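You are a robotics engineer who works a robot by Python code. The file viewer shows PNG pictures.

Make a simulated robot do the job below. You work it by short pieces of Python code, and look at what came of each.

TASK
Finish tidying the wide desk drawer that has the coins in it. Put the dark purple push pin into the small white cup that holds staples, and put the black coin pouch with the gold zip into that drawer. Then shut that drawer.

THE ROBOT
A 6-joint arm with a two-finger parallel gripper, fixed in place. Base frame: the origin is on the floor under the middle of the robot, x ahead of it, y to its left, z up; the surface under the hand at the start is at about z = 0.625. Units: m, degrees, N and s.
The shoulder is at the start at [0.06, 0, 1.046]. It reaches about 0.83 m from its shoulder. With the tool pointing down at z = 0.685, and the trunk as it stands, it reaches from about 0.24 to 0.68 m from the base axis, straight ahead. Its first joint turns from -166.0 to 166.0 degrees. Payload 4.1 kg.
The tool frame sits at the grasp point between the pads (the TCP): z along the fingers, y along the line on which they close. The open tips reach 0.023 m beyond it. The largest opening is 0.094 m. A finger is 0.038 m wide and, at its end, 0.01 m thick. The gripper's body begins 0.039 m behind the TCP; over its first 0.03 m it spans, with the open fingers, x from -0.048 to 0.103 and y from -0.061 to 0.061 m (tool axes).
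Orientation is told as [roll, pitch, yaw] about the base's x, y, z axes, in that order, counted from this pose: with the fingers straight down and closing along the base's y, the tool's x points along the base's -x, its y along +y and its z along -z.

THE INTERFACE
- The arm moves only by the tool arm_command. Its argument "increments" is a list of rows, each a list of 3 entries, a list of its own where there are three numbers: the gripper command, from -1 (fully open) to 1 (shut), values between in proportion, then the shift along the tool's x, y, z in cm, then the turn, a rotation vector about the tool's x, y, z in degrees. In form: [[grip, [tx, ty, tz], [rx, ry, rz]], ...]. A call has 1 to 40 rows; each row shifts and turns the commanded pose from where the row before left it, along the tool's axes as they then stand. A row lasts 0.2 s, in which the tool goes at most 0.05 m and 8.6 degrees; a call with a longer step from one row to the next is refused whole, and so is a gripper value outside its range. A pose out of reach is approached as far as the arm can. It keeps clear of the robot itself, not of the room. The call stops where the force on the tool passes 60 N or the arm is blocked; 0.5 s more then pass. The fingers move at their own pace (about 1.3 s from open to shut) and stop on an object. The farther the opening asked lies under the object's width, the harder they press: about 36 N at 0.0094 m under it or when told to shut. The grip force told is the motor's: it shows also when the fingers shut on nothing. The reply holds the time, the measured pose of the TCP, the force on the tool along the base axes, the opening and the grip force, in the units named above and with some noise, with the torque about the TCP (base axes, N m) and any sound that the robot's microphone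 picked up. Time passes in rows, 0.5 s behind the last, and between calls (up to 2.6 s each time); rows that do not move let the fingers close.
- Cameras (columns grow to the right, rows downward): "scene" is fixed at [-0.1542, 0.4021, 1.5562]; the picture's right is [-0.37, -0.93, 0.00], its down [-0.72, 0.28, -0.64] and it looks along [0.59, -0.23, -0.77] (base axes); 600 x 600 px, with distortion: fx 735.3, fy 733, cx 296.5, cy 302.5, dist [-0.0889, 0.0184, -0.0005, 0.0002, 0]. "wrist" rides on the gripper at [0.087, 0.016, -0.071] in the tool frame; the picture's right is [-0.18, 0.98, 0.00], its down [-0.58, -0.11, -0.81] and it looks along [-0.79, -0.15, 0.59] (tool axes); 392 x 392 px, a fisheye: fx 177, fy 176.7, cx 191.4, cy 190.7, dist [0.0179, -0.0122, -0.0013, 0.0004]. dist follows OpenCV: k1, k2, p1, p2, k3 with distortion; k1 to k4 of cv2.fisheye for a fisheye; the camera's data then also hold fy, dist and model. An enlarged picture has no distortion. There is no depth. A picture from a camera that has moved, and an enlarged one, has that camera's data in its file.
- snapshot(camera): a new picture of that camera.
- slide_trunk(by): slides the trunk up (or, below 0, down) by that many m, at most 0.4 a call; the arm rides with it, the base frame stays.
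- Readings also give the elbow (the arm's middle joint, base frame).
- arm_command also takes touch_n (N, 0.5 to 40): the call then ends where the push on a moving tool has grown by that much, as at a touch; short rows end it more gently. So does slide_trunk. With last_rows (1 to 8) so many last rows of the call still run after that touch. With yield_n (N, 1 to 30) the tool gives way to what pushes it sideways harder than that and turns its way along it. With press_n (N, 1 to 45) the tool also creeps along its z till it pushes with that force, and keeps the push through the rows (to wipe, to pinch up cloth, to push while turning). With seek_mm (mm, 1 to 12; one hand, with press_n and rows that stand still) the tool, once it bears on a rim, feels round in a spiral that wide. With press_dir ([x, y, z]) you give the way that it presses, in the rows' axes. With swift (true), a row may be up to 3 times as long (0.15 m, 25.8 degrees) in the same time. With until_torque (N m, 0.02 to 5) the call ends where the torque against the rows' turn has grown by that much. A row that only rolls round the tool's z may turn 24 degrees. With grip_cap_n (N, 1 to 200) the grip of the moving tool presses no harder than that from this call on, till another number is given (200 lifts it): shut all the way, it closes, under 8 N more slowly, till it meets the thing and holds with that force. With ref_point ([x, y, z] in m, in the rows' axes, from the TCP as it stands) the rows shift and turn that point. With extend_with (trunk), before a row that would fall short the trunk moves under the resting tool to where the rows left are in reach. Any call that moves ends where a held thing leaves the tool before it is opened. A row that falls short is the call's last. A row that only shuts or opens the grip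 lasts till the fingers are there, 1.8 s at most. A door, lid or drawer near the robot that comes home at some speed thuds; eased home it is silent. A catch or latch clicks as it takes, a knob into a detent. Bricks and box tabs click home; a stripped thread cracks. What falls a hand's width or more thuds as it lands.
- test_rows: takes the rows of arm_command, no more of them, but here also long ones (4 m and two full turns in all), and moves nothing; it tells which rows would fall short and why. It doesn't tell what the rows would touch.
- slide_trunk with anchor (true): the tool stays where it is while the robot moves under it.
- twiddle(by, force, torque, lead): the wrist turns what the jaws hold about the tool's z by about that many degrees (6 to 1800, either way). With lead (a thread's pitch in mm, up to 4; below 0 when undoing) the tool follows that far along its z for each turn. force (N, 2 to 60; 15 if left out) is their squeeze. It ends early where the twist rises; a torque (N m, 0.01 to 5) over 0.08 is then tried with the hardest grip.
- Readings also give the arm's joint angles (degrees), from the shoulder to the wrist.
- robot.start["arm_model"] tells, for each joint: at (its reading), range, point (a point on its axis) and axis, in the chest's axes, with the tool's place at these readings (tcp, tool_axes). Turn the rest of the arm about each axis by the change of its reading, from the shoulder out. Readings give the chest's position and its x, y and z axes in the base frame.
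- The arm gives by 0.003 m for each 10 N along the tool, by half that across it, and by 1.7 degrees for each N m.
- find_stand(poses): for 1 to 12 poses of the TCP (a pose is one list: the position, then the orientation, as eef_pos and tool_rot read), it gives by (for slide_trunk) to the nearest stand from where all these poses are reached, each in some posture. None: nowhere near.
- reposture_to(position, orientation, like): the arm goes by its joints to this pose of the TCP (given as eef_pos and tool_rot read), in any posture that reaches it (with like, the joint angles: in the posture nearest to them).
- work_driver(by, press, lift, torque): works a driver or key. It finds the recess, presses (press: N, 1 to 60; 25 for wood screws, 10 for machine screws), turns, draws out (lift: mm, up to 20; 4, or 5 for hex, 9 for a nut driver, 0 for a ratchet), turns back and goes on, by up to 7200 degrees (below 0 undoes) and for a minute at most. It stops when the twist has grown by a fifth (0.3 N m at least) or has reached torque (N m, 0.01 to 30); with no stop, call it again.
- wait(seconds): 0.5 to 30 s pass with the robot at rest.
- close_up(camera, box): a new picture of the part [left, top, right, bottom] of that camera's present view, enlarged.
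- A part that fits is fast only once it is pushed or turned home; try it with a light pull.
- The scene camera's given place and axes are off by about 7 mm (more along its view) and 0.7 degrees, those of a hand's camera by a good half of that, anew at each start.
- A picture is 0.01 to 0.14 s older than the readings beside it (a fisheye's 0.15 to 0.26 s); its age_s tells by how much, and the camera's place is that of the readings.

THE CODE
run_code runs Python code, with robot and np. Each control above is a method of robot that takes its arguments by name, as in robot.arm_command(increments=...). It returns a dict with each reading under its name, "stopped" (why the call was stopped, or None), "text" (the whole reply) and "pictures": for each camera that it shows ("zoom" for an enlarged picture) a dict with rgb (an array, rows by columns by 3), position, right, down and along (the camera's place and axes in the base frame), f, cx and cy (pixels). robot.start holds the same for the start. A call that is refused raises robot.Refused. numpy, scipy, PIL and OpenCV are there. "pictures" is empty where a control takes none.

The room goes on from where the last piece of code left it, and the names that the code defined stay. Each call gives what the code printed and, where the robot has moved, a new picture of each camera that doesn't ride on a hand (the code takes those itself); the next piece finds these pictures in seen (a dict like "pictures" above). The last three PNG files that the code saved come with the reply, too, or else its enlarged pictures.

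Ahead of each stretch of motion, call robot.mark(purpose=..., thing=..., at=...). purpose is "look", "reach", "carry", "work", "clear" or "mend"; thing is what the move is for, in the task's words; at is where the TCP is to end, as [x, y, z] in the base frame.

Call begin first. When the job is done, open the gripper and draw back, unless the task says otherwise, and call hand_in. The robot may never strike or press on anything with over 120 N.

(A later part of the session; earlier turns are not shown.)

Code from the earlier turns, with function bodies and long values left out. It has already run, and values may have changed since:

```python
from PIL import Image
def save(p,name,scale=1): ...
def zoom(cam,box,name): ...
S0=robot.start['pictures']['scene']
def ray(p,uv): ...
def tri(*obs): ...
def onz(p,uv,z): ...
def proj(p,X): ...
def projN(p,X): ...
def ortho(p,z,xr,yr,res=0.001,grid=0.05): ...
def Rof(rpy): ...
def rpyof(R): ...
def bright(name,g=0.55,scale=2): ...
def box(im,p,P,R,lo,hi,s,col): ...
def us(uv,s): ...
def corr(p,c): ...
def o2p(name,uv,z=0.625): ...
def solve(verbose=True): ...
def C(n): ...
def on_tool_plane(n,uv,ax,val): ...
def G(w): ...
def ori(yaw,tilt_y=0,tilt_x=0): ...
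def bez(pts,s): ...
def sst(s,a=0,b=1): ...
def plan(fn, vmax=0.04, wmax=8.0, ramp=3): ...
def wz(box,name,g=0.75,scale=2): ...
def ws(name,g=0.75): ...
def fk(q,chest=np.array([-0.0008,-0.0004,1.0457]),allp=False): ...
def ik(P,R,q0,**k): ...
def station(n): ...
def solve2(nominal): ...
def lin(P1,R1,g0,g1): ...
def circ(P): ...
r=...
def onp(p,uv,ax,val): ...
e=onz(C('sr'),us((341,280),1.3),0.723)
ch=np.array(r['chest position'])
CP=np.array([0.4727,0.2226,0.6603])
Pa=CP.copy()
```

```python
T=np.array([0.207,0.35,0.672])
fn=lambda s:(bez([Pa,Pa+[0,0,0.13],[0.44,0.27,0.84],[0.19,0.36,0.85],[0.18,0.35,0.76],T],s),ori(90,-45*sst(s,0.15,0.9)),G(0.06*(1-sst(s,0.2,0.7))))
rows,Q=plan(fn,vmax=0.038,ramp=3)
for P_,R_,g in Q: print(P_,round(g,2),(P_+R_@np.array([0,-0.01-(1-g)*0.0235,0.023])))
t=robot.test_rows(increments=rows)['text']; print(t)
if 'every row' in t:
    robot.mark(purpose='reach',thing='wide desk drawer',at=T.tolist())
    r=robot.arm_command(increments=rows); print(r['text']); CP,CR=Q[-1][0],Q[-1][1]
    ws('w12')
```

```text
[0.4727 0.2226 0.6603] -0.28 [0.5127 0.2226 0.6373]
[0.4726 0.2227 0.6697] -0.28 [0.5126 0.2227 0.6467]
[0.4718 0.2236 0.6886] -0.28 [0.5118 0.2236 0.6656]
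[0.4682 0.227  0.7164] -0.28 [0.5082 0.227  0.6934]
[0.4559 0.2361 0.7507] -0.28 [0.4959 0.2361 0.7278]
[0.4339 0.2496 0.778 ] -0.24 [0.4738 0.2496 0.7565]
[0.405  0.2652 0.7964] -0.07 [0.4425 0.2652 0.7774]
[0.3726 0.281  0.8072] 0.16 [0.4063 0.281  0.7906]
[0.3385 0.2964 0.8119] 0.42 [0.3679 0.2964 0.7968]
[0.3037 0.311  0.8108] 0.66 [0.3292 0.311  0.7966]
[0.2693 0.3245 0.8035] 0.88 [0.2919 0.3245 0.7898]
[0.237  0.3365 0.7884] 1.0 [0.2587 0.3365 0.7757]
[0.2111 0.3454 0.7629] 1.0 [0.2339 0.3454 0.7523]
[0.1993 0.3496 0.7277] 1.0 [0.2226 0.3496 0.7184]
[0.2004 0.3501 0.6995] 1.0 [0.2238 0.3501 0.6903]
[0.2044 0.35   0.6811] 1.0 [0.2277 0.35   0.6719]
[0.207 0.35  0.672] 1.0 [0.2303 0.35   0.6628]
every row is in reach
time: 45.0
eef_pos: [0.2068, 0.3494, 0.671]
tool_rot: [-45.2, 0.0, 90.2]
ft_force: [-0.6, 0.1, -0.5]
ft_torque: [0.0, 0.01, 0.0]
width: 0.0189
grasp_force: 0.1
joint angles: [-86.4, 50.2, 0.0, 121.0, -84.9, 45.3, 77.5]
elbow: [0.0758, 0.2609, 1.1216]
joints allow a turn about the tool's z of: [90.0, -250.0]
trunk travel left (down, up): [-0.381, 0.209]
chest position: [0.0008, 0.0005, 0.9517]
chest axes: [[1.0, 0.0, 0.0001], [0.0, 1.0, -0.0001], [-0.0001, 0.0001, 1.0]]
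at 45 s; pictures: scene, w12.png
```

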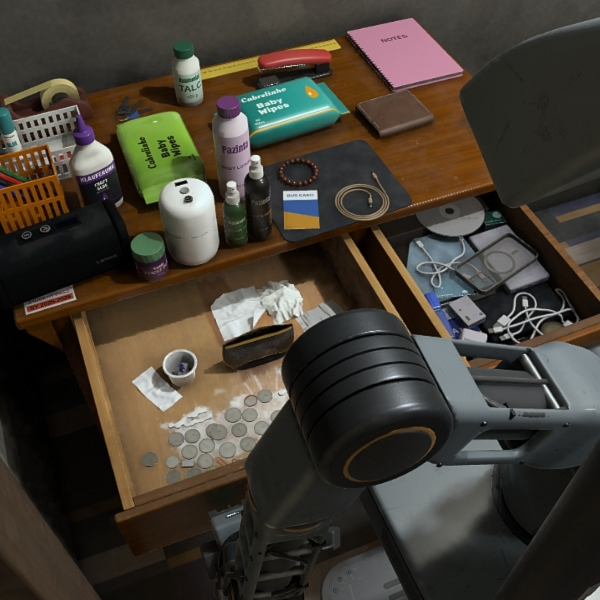

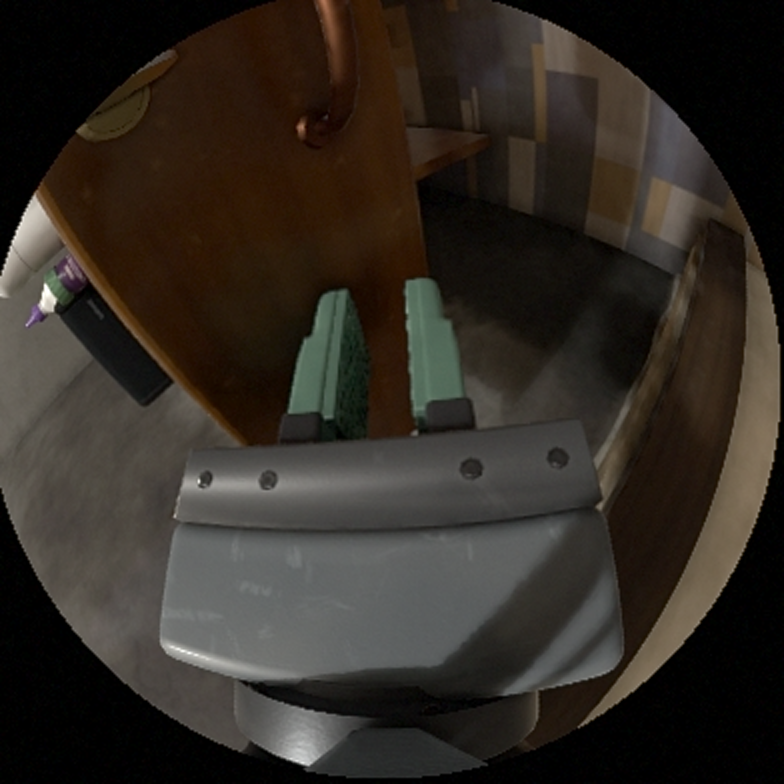

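```python
zoom('scene',[140,270,310,440],'s12'); bright('s12',0.7,1.3)
robot.mark(purpose='work',thing='wide desk drawer',at=[0.556,0.35,0.67])
rows,Q=plan(lin([0.245,0.35,0.672],ori(90,-45),1,1),vmax=0.005,ramp=0)
r=robot.arm_command(increments=rows,touch_n=25); print(r['text']); 
if r['stopped'] is None: CP,CR=Q[-1][0],Q[-1][1]
ws('w13');
```

```text
time: 47.7
eef_pos: [0.2438, 0.3497, 0.67]
tool_rot: [-45.2, 0.2, 90.0]
ft_force: [-4.5, -0.1, 0.2]
ft_torque: [0.06, 0.01, -0.02]
width: 0.0
grasp_force: 24.0
joint angles: [-80.4, 50.4, 0.0, 120.1, -90.0, 44.3, 76.4]
elbow: [0.1056, 0.2601, 1.1214]
joints allow a turn about the tool's z of: [90.0, -250.0]
trunk travel left (down, up): [-0.381, 0.209]
chest position: [0.0007, 0.0006, 0.9517]
chest axes: [[1.0, 0.0, 0.0002], [0.0, 1.0, -0.0002], [-0.0002, 0.0002, 1.0]]
at 48 s; pictures: scene, s12.png, w13.png
```

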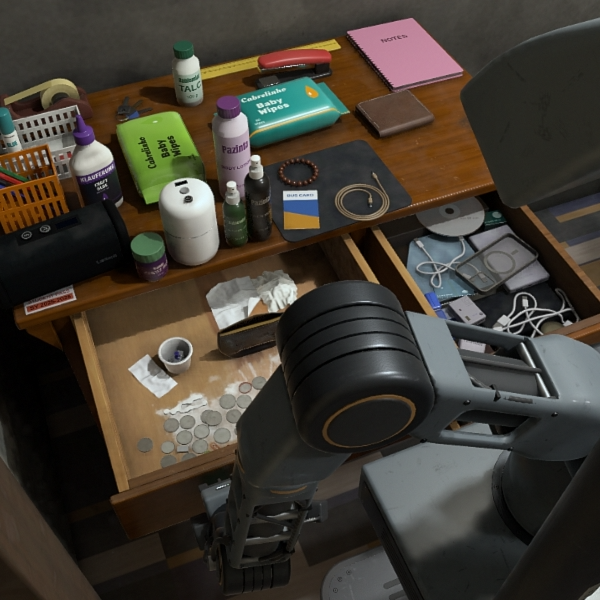

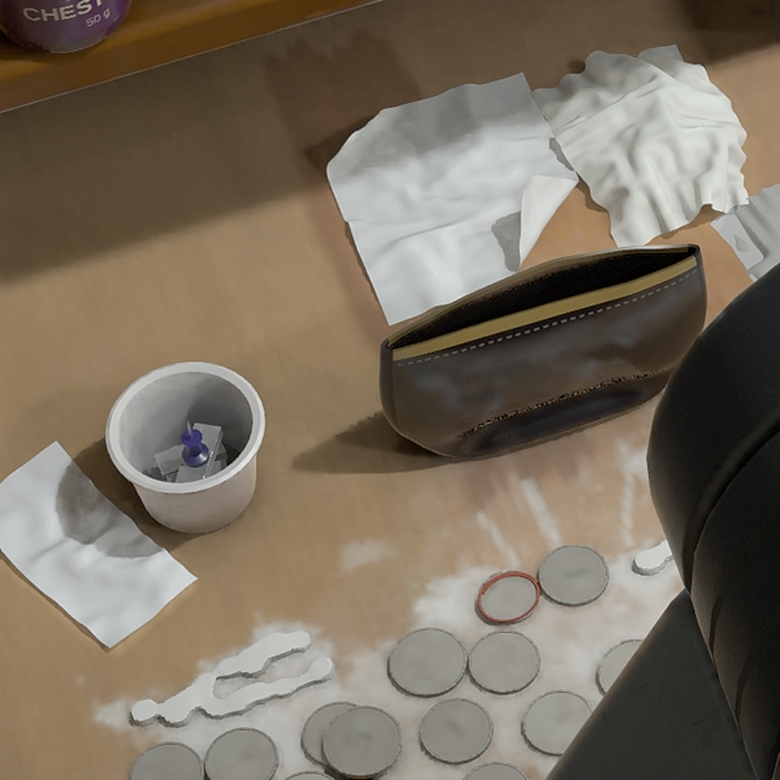

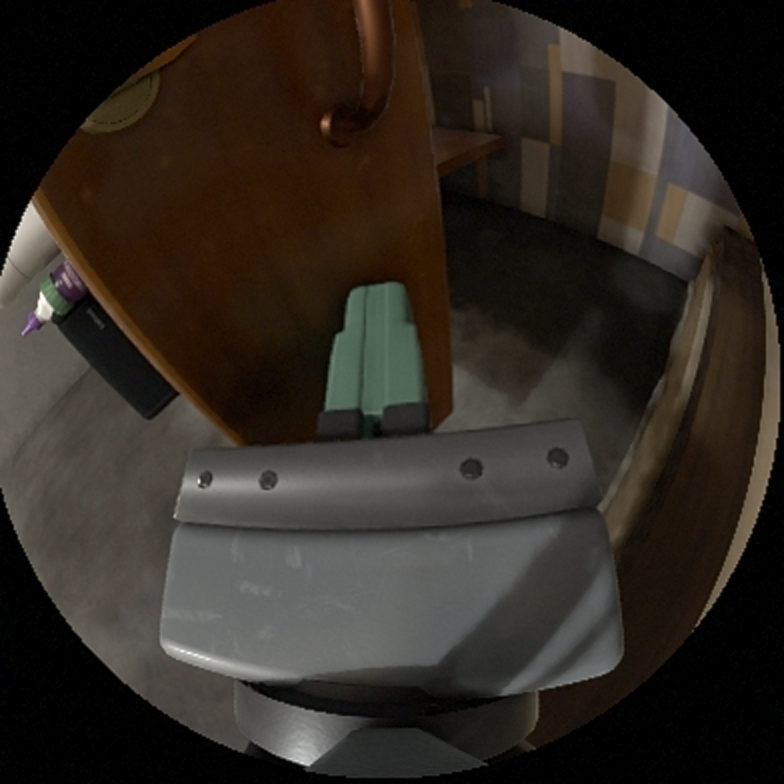

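```python
rows,Q=plan(lin([0.497,0.35,0.667],ori(90,-57),1,1),vmax=0.013,ramp=3)
print(len(rows))
r=robot.arm_command(increments=rows); print(r['text'])
if r['stopped'] is None: CP,CR=Q[-1][0],Q[-1][1]
ws('w14'); zoom('scene',[0,230,200,430],'s14'); bright('s14',0.55,1.3);
```

```text
23
time: 52.6
eef_pos: [0.4966, 0.3498, 0.6656]
tool_rot: [-56.9, -0.1, 90.1]
ft_force: [-4.6, 0.6, -0.1]
ft_torque: [0.02, 0.02, -0.03]
width: 0.0
grasp_force: 24.4
joint angles: [-50.5, 62.7, 0.0, 95.4, -114.4, 45.1, 66.2]
elbow: [0.2475, 0.2265, 1.0637]
joints allow a turn about the tool's z of: [100.0, -230.0]
trunk travel left (down, up): [-0.381, 0.209]
chest position: [0.0007, 0.0006, 0.9517]
chest axes: [[1.0, 0.0001, 0.0002], [-0.0001, 1.0, -0.0002], [-0.0002, 0.0002, 1.0]]
at 53 s; pictures: scene, w14.png, s14.png
```

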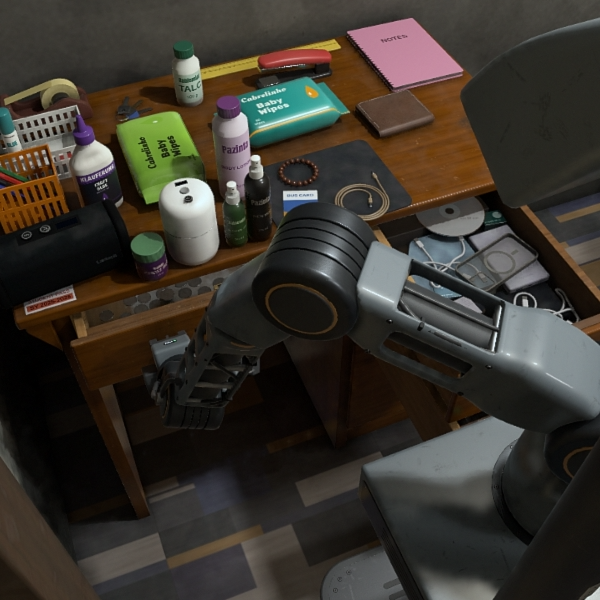

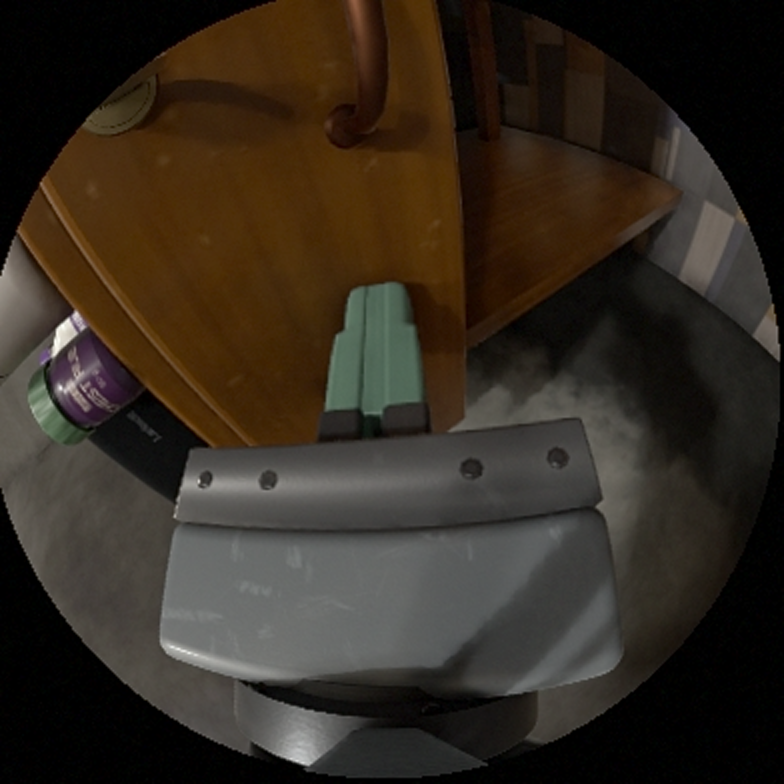

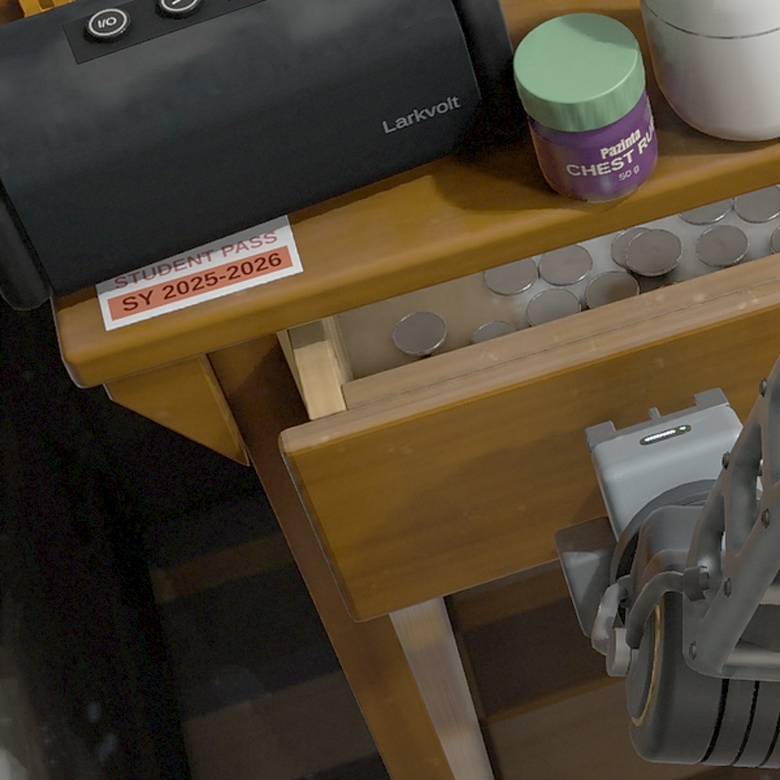

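```python
steps=[0.005]*9+[0.004,0.003]+[0.002]*12
r=robot.arm_command(increments=[[1,(100*CR.T@np.array([d,0,0])).tolist(),[0,0,0]] for d in steps],touch_n=8); print(r['text'])
ws('w15'); zoom('scene',[0,230,200,430],'s15'); bright('s15',0.55,1.3);
```

```text
time: 55.5
eef_pos: [0.5434, 0.349, 0.6667]
tool_rot: [-56.9, -0.1, 90.0]
ft_force: [-3.0, 1.0, 0.0]
ft_torque: [0.04, 0.0, 0.0]
width: 0.0
grasp_force: 24.1
joint angles: [-46.2, 65.6, 0.0, 87.5, -114.2, 41.4, 60.7]
elbow: [0.2661, 0.2168, 1.0448]
joints allow a turn about the tool's z of: [110.0, -230.0]
trunk travel left (down, up): [-0.381, 0.209]
chest position: [0.0009, 0.0006, 0.9517]
chest axes: [[1.0, -0.0005, 0.0002], [0.0005, 1.0, -0.0002], [-0.0002, 0.0002, 1.0]]
heard: thud
stopped in row 12: the force on the tool changed by as much as was asked; the commanded pose now lies on the row's line, as far along as the tool got
at 56 s; pictures: scene, w15.png, s15.png
```

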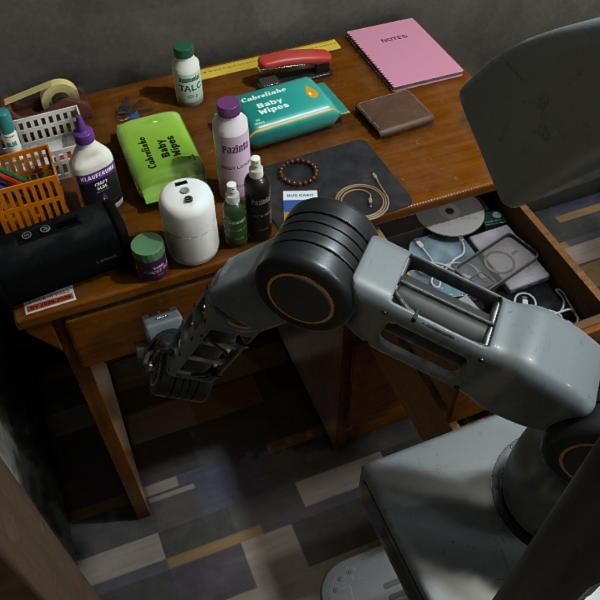

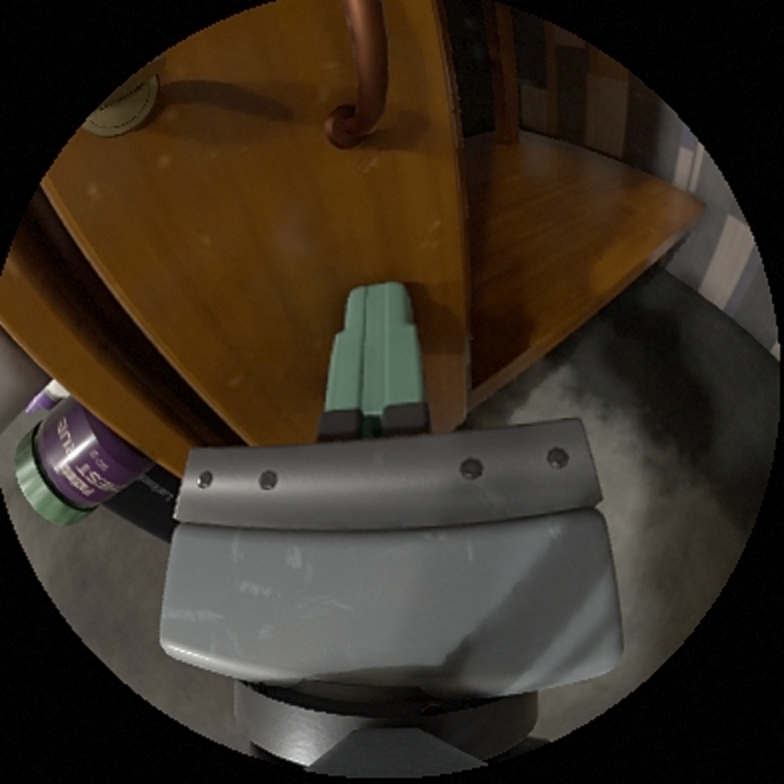

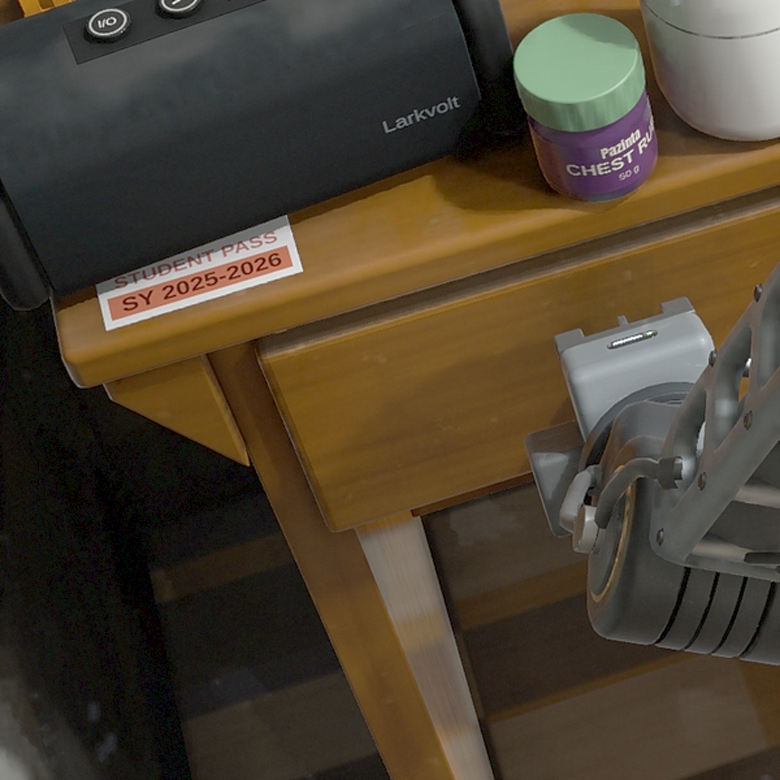

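```python
zoom('scene',[45,295,145,395],'s16'); bright('s16',0.5,1.3)
zoom('scene',[90,440,190,540],'s17'); bright('s17',0.5,1.3)
wz([195,130,285,220],'w16',g=0.45);
```

```text
at 56 s; pictures: s16.png, s17.png, w16.png
```

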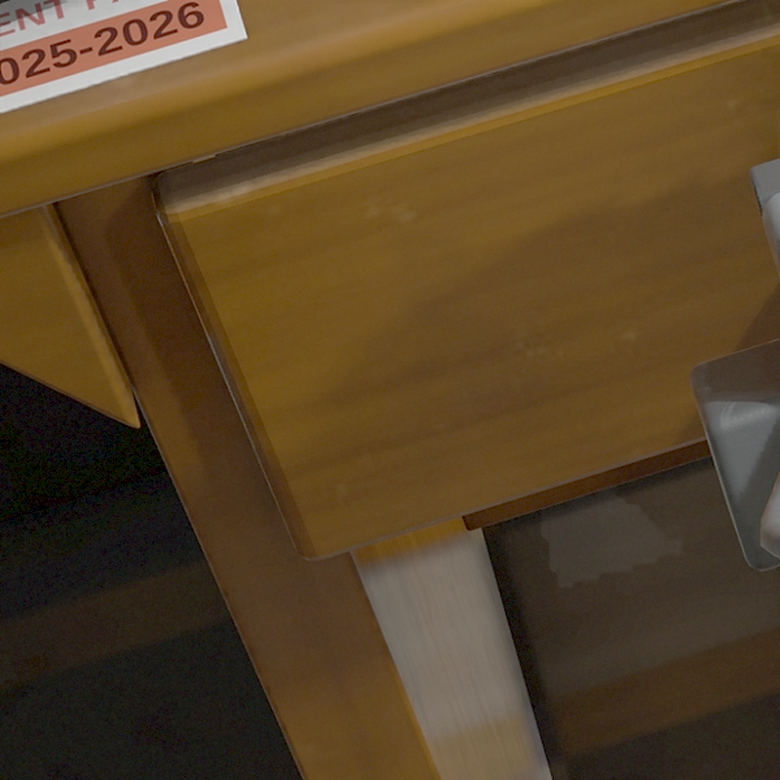

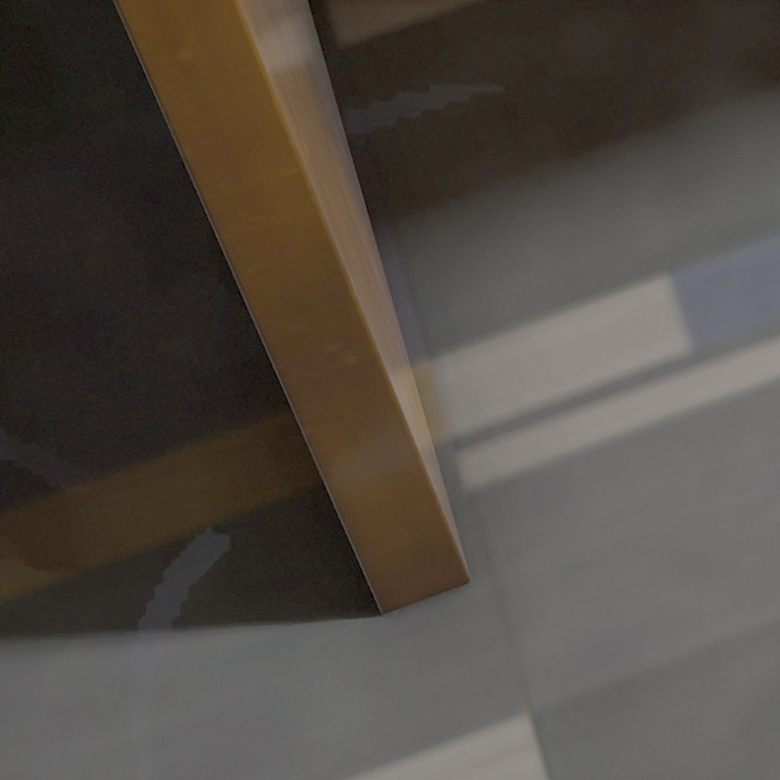

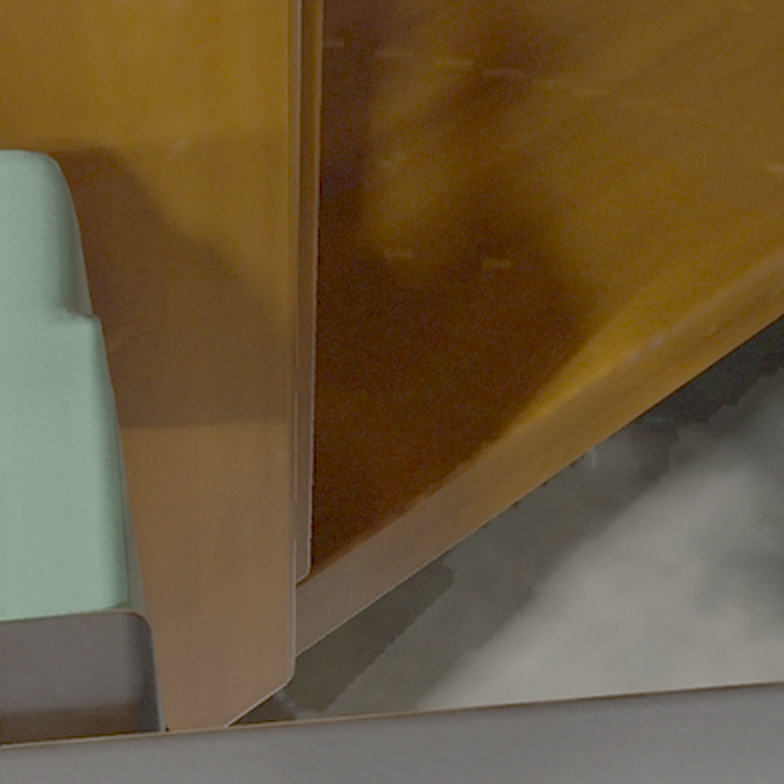

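```python
print('leg foot',onz(C('s17'),us((384,613),1.3),0),onz(C('s17'),us((469,581),1.3),0))
print('leg foot tri',tri((C('s17'),us((469,581),1.3)),(C('w15'),us((700,201),2))))
print('panel lower corner',tri((C('s16'),us((310,558),1.3)),(C('w16'),us((291,680),2))))
print('rail end',tri((C('s16'),us((467,530),1.3)),(C('w16'),us((309,577),2))))
print('panel top back',onz(C('s16'),us((160,175),1.3),0.728),'front',onz(C('s16'),us((168,210),1.3),0.728))
# vertical leg edges: intersect the vertical planes seen from both cameras
def vline(a,b):
    (o1,d1),(o2,d2)=ray(*a),ray(*b); t=np.linalg.solve(np.c_[d1[:2],-d2[:2]],(o2-o1)[:2]); return (o1+t[0]*d1)[:2].round(4)
print('leg outer edge',vline((C('s16'),us((220,590),1.3)),(C('w16'),us((300,654),2))))
print('panel left edge',vline((C('s16'),us((290,520),1.3)),(C('w16'),us((240,717),2))))
zoom('scene',[320,200,420,300],'s18'); bright('s18',0.5,1.3);
```

```text
leg foot [0.5819 0.5007 0.    ] [0.5821 0.4751 0.    ]
leg foot tri (array([ 0.5965,  0.48  , -0.0216]), [0.0053, 0.0053])
panel lower corner (array([0.5699, 0.4799, 0.6102]), [0.0009, 0.0009])
rail end (array([0.5689, 0.4487, 0.6062]), [0.0018, 0.0018])
panel top back [0.5758 0.4792 0.728 ] front [0.5669 0.4793 0.728 ]
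leg outer edge [0.5831 0.5005]
panel left edge [0.571  0.4809]
at 56 s; pictures: s18.png
```

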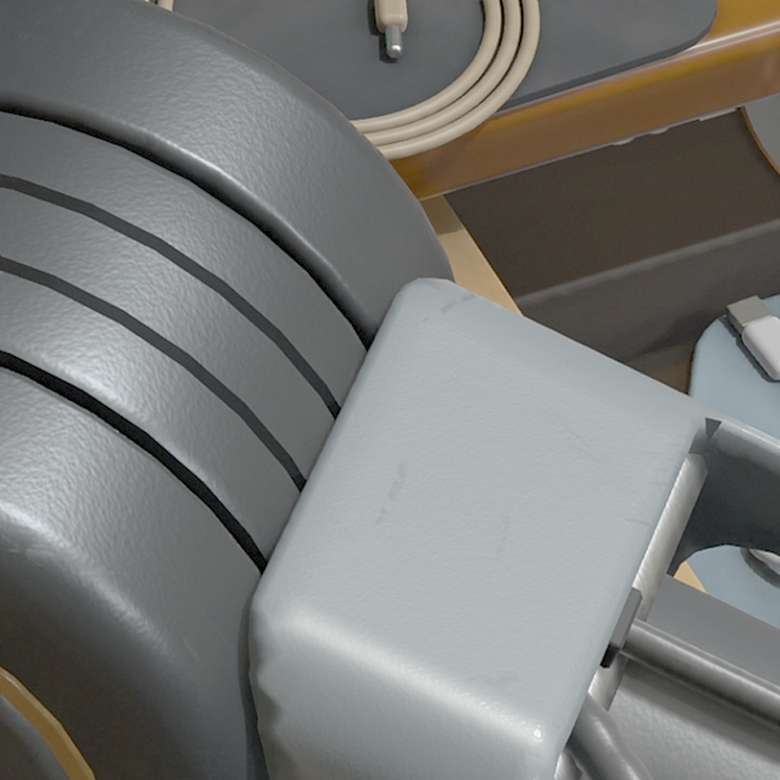

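```python
CP=np.array([0.5437,0.3495,0.6665]); Pa=CP.copy(); T=np.array([0.41,0.35,0.75])
rows,Q=plan(lambda s:(bez([Pa,Pa+[-0.07,0,0.015],T],s),CR,G(0.094*sst(s,0.15,0.7))),vmax=0.028,ramp=2)
robot.mark(purpose='clear',thing='wide desk drawer',at=T.tolist())
r=robot.arm_command(increments=rows,grip_cap_n=200); print(r['text'])
zoom('scene',[45,295,145,395],'s19'); bright('s19',0.5,1.3); ws('w17',g=0.6)
s=robot.snapshot(camera='scene')['pictures']['scene']
Image.fromarray(np.hstack([S0['rgb'],s['rgb']])).save('cmp.png')
```

```text
time: 57.6
eef_pos: [0.4103, 0.3491, 0.7503]
tool_rot: [-56.9, 0.1, 90.1]
ft_force: [0.6, -0.1, 0.3]
ft_torque: [0.01, 0.01, -0.01]
width: 0.094
grasp_force: 0.0
joint angles: [-60.0, 44.9, 0.0, 113.5, -104.6, 48.6, 64.8]
elbow: [0.1823, 0.2153, 1.1445]
joints allow a turn about the tool's z of: [100.0, -230.0]
trunk travel left (down, up): [-0.381, 0.209]
chest position: [0.0009, 0.0005, 0.9516]
chest axes: [[1.0, 0.0, 0.0], [0.0, 1.0, -0.0001], [0.0, 0.0001, 1.0]]
at 58 s; pictures: scene, s19.png, w17.png, cmp.png
```

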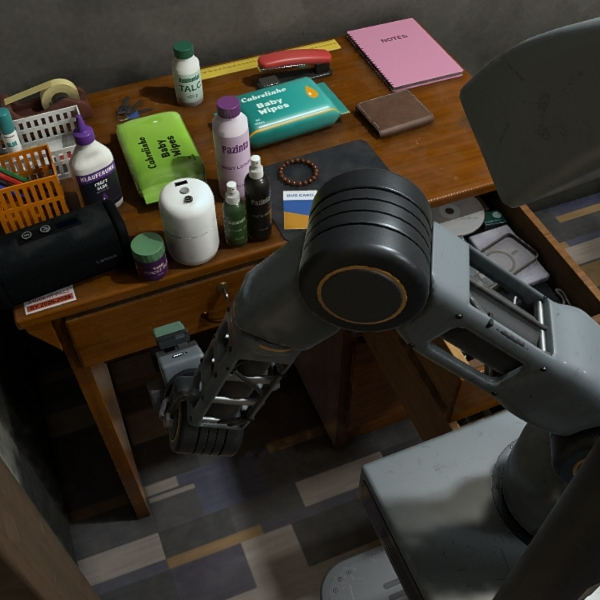

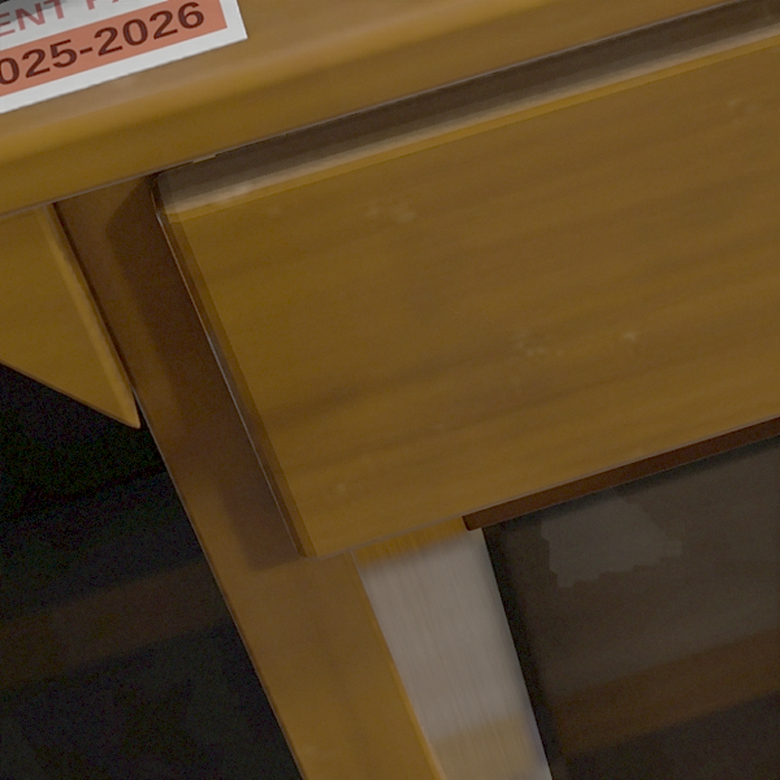

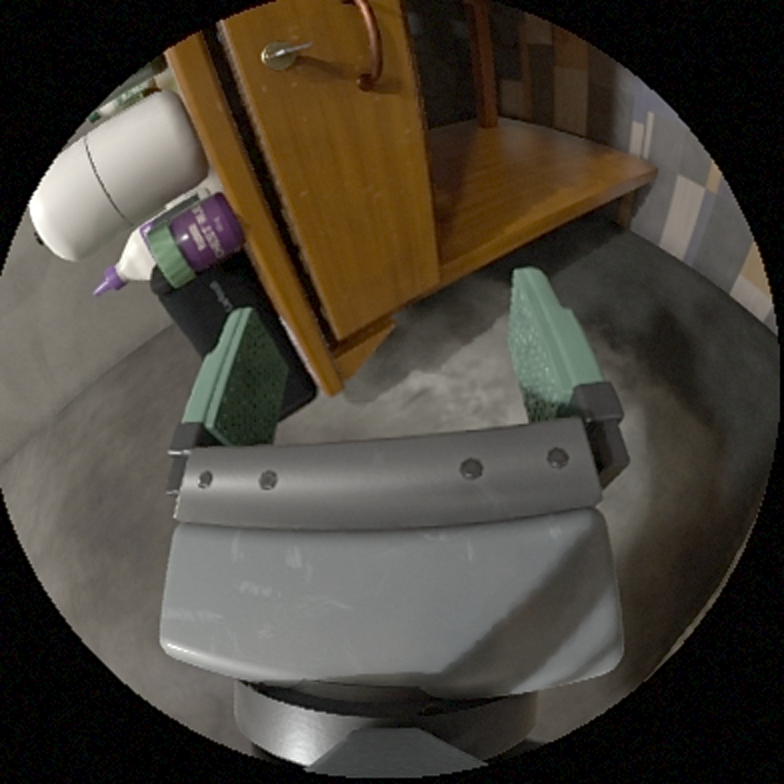

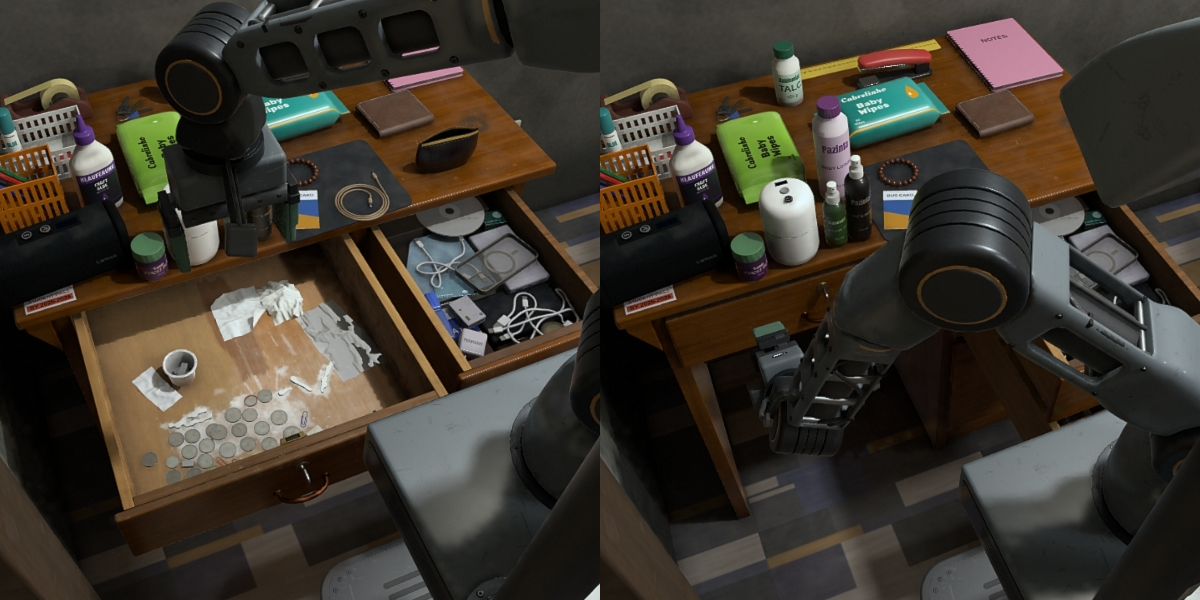

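Request:
hand_in()

```text
Handed in.
```

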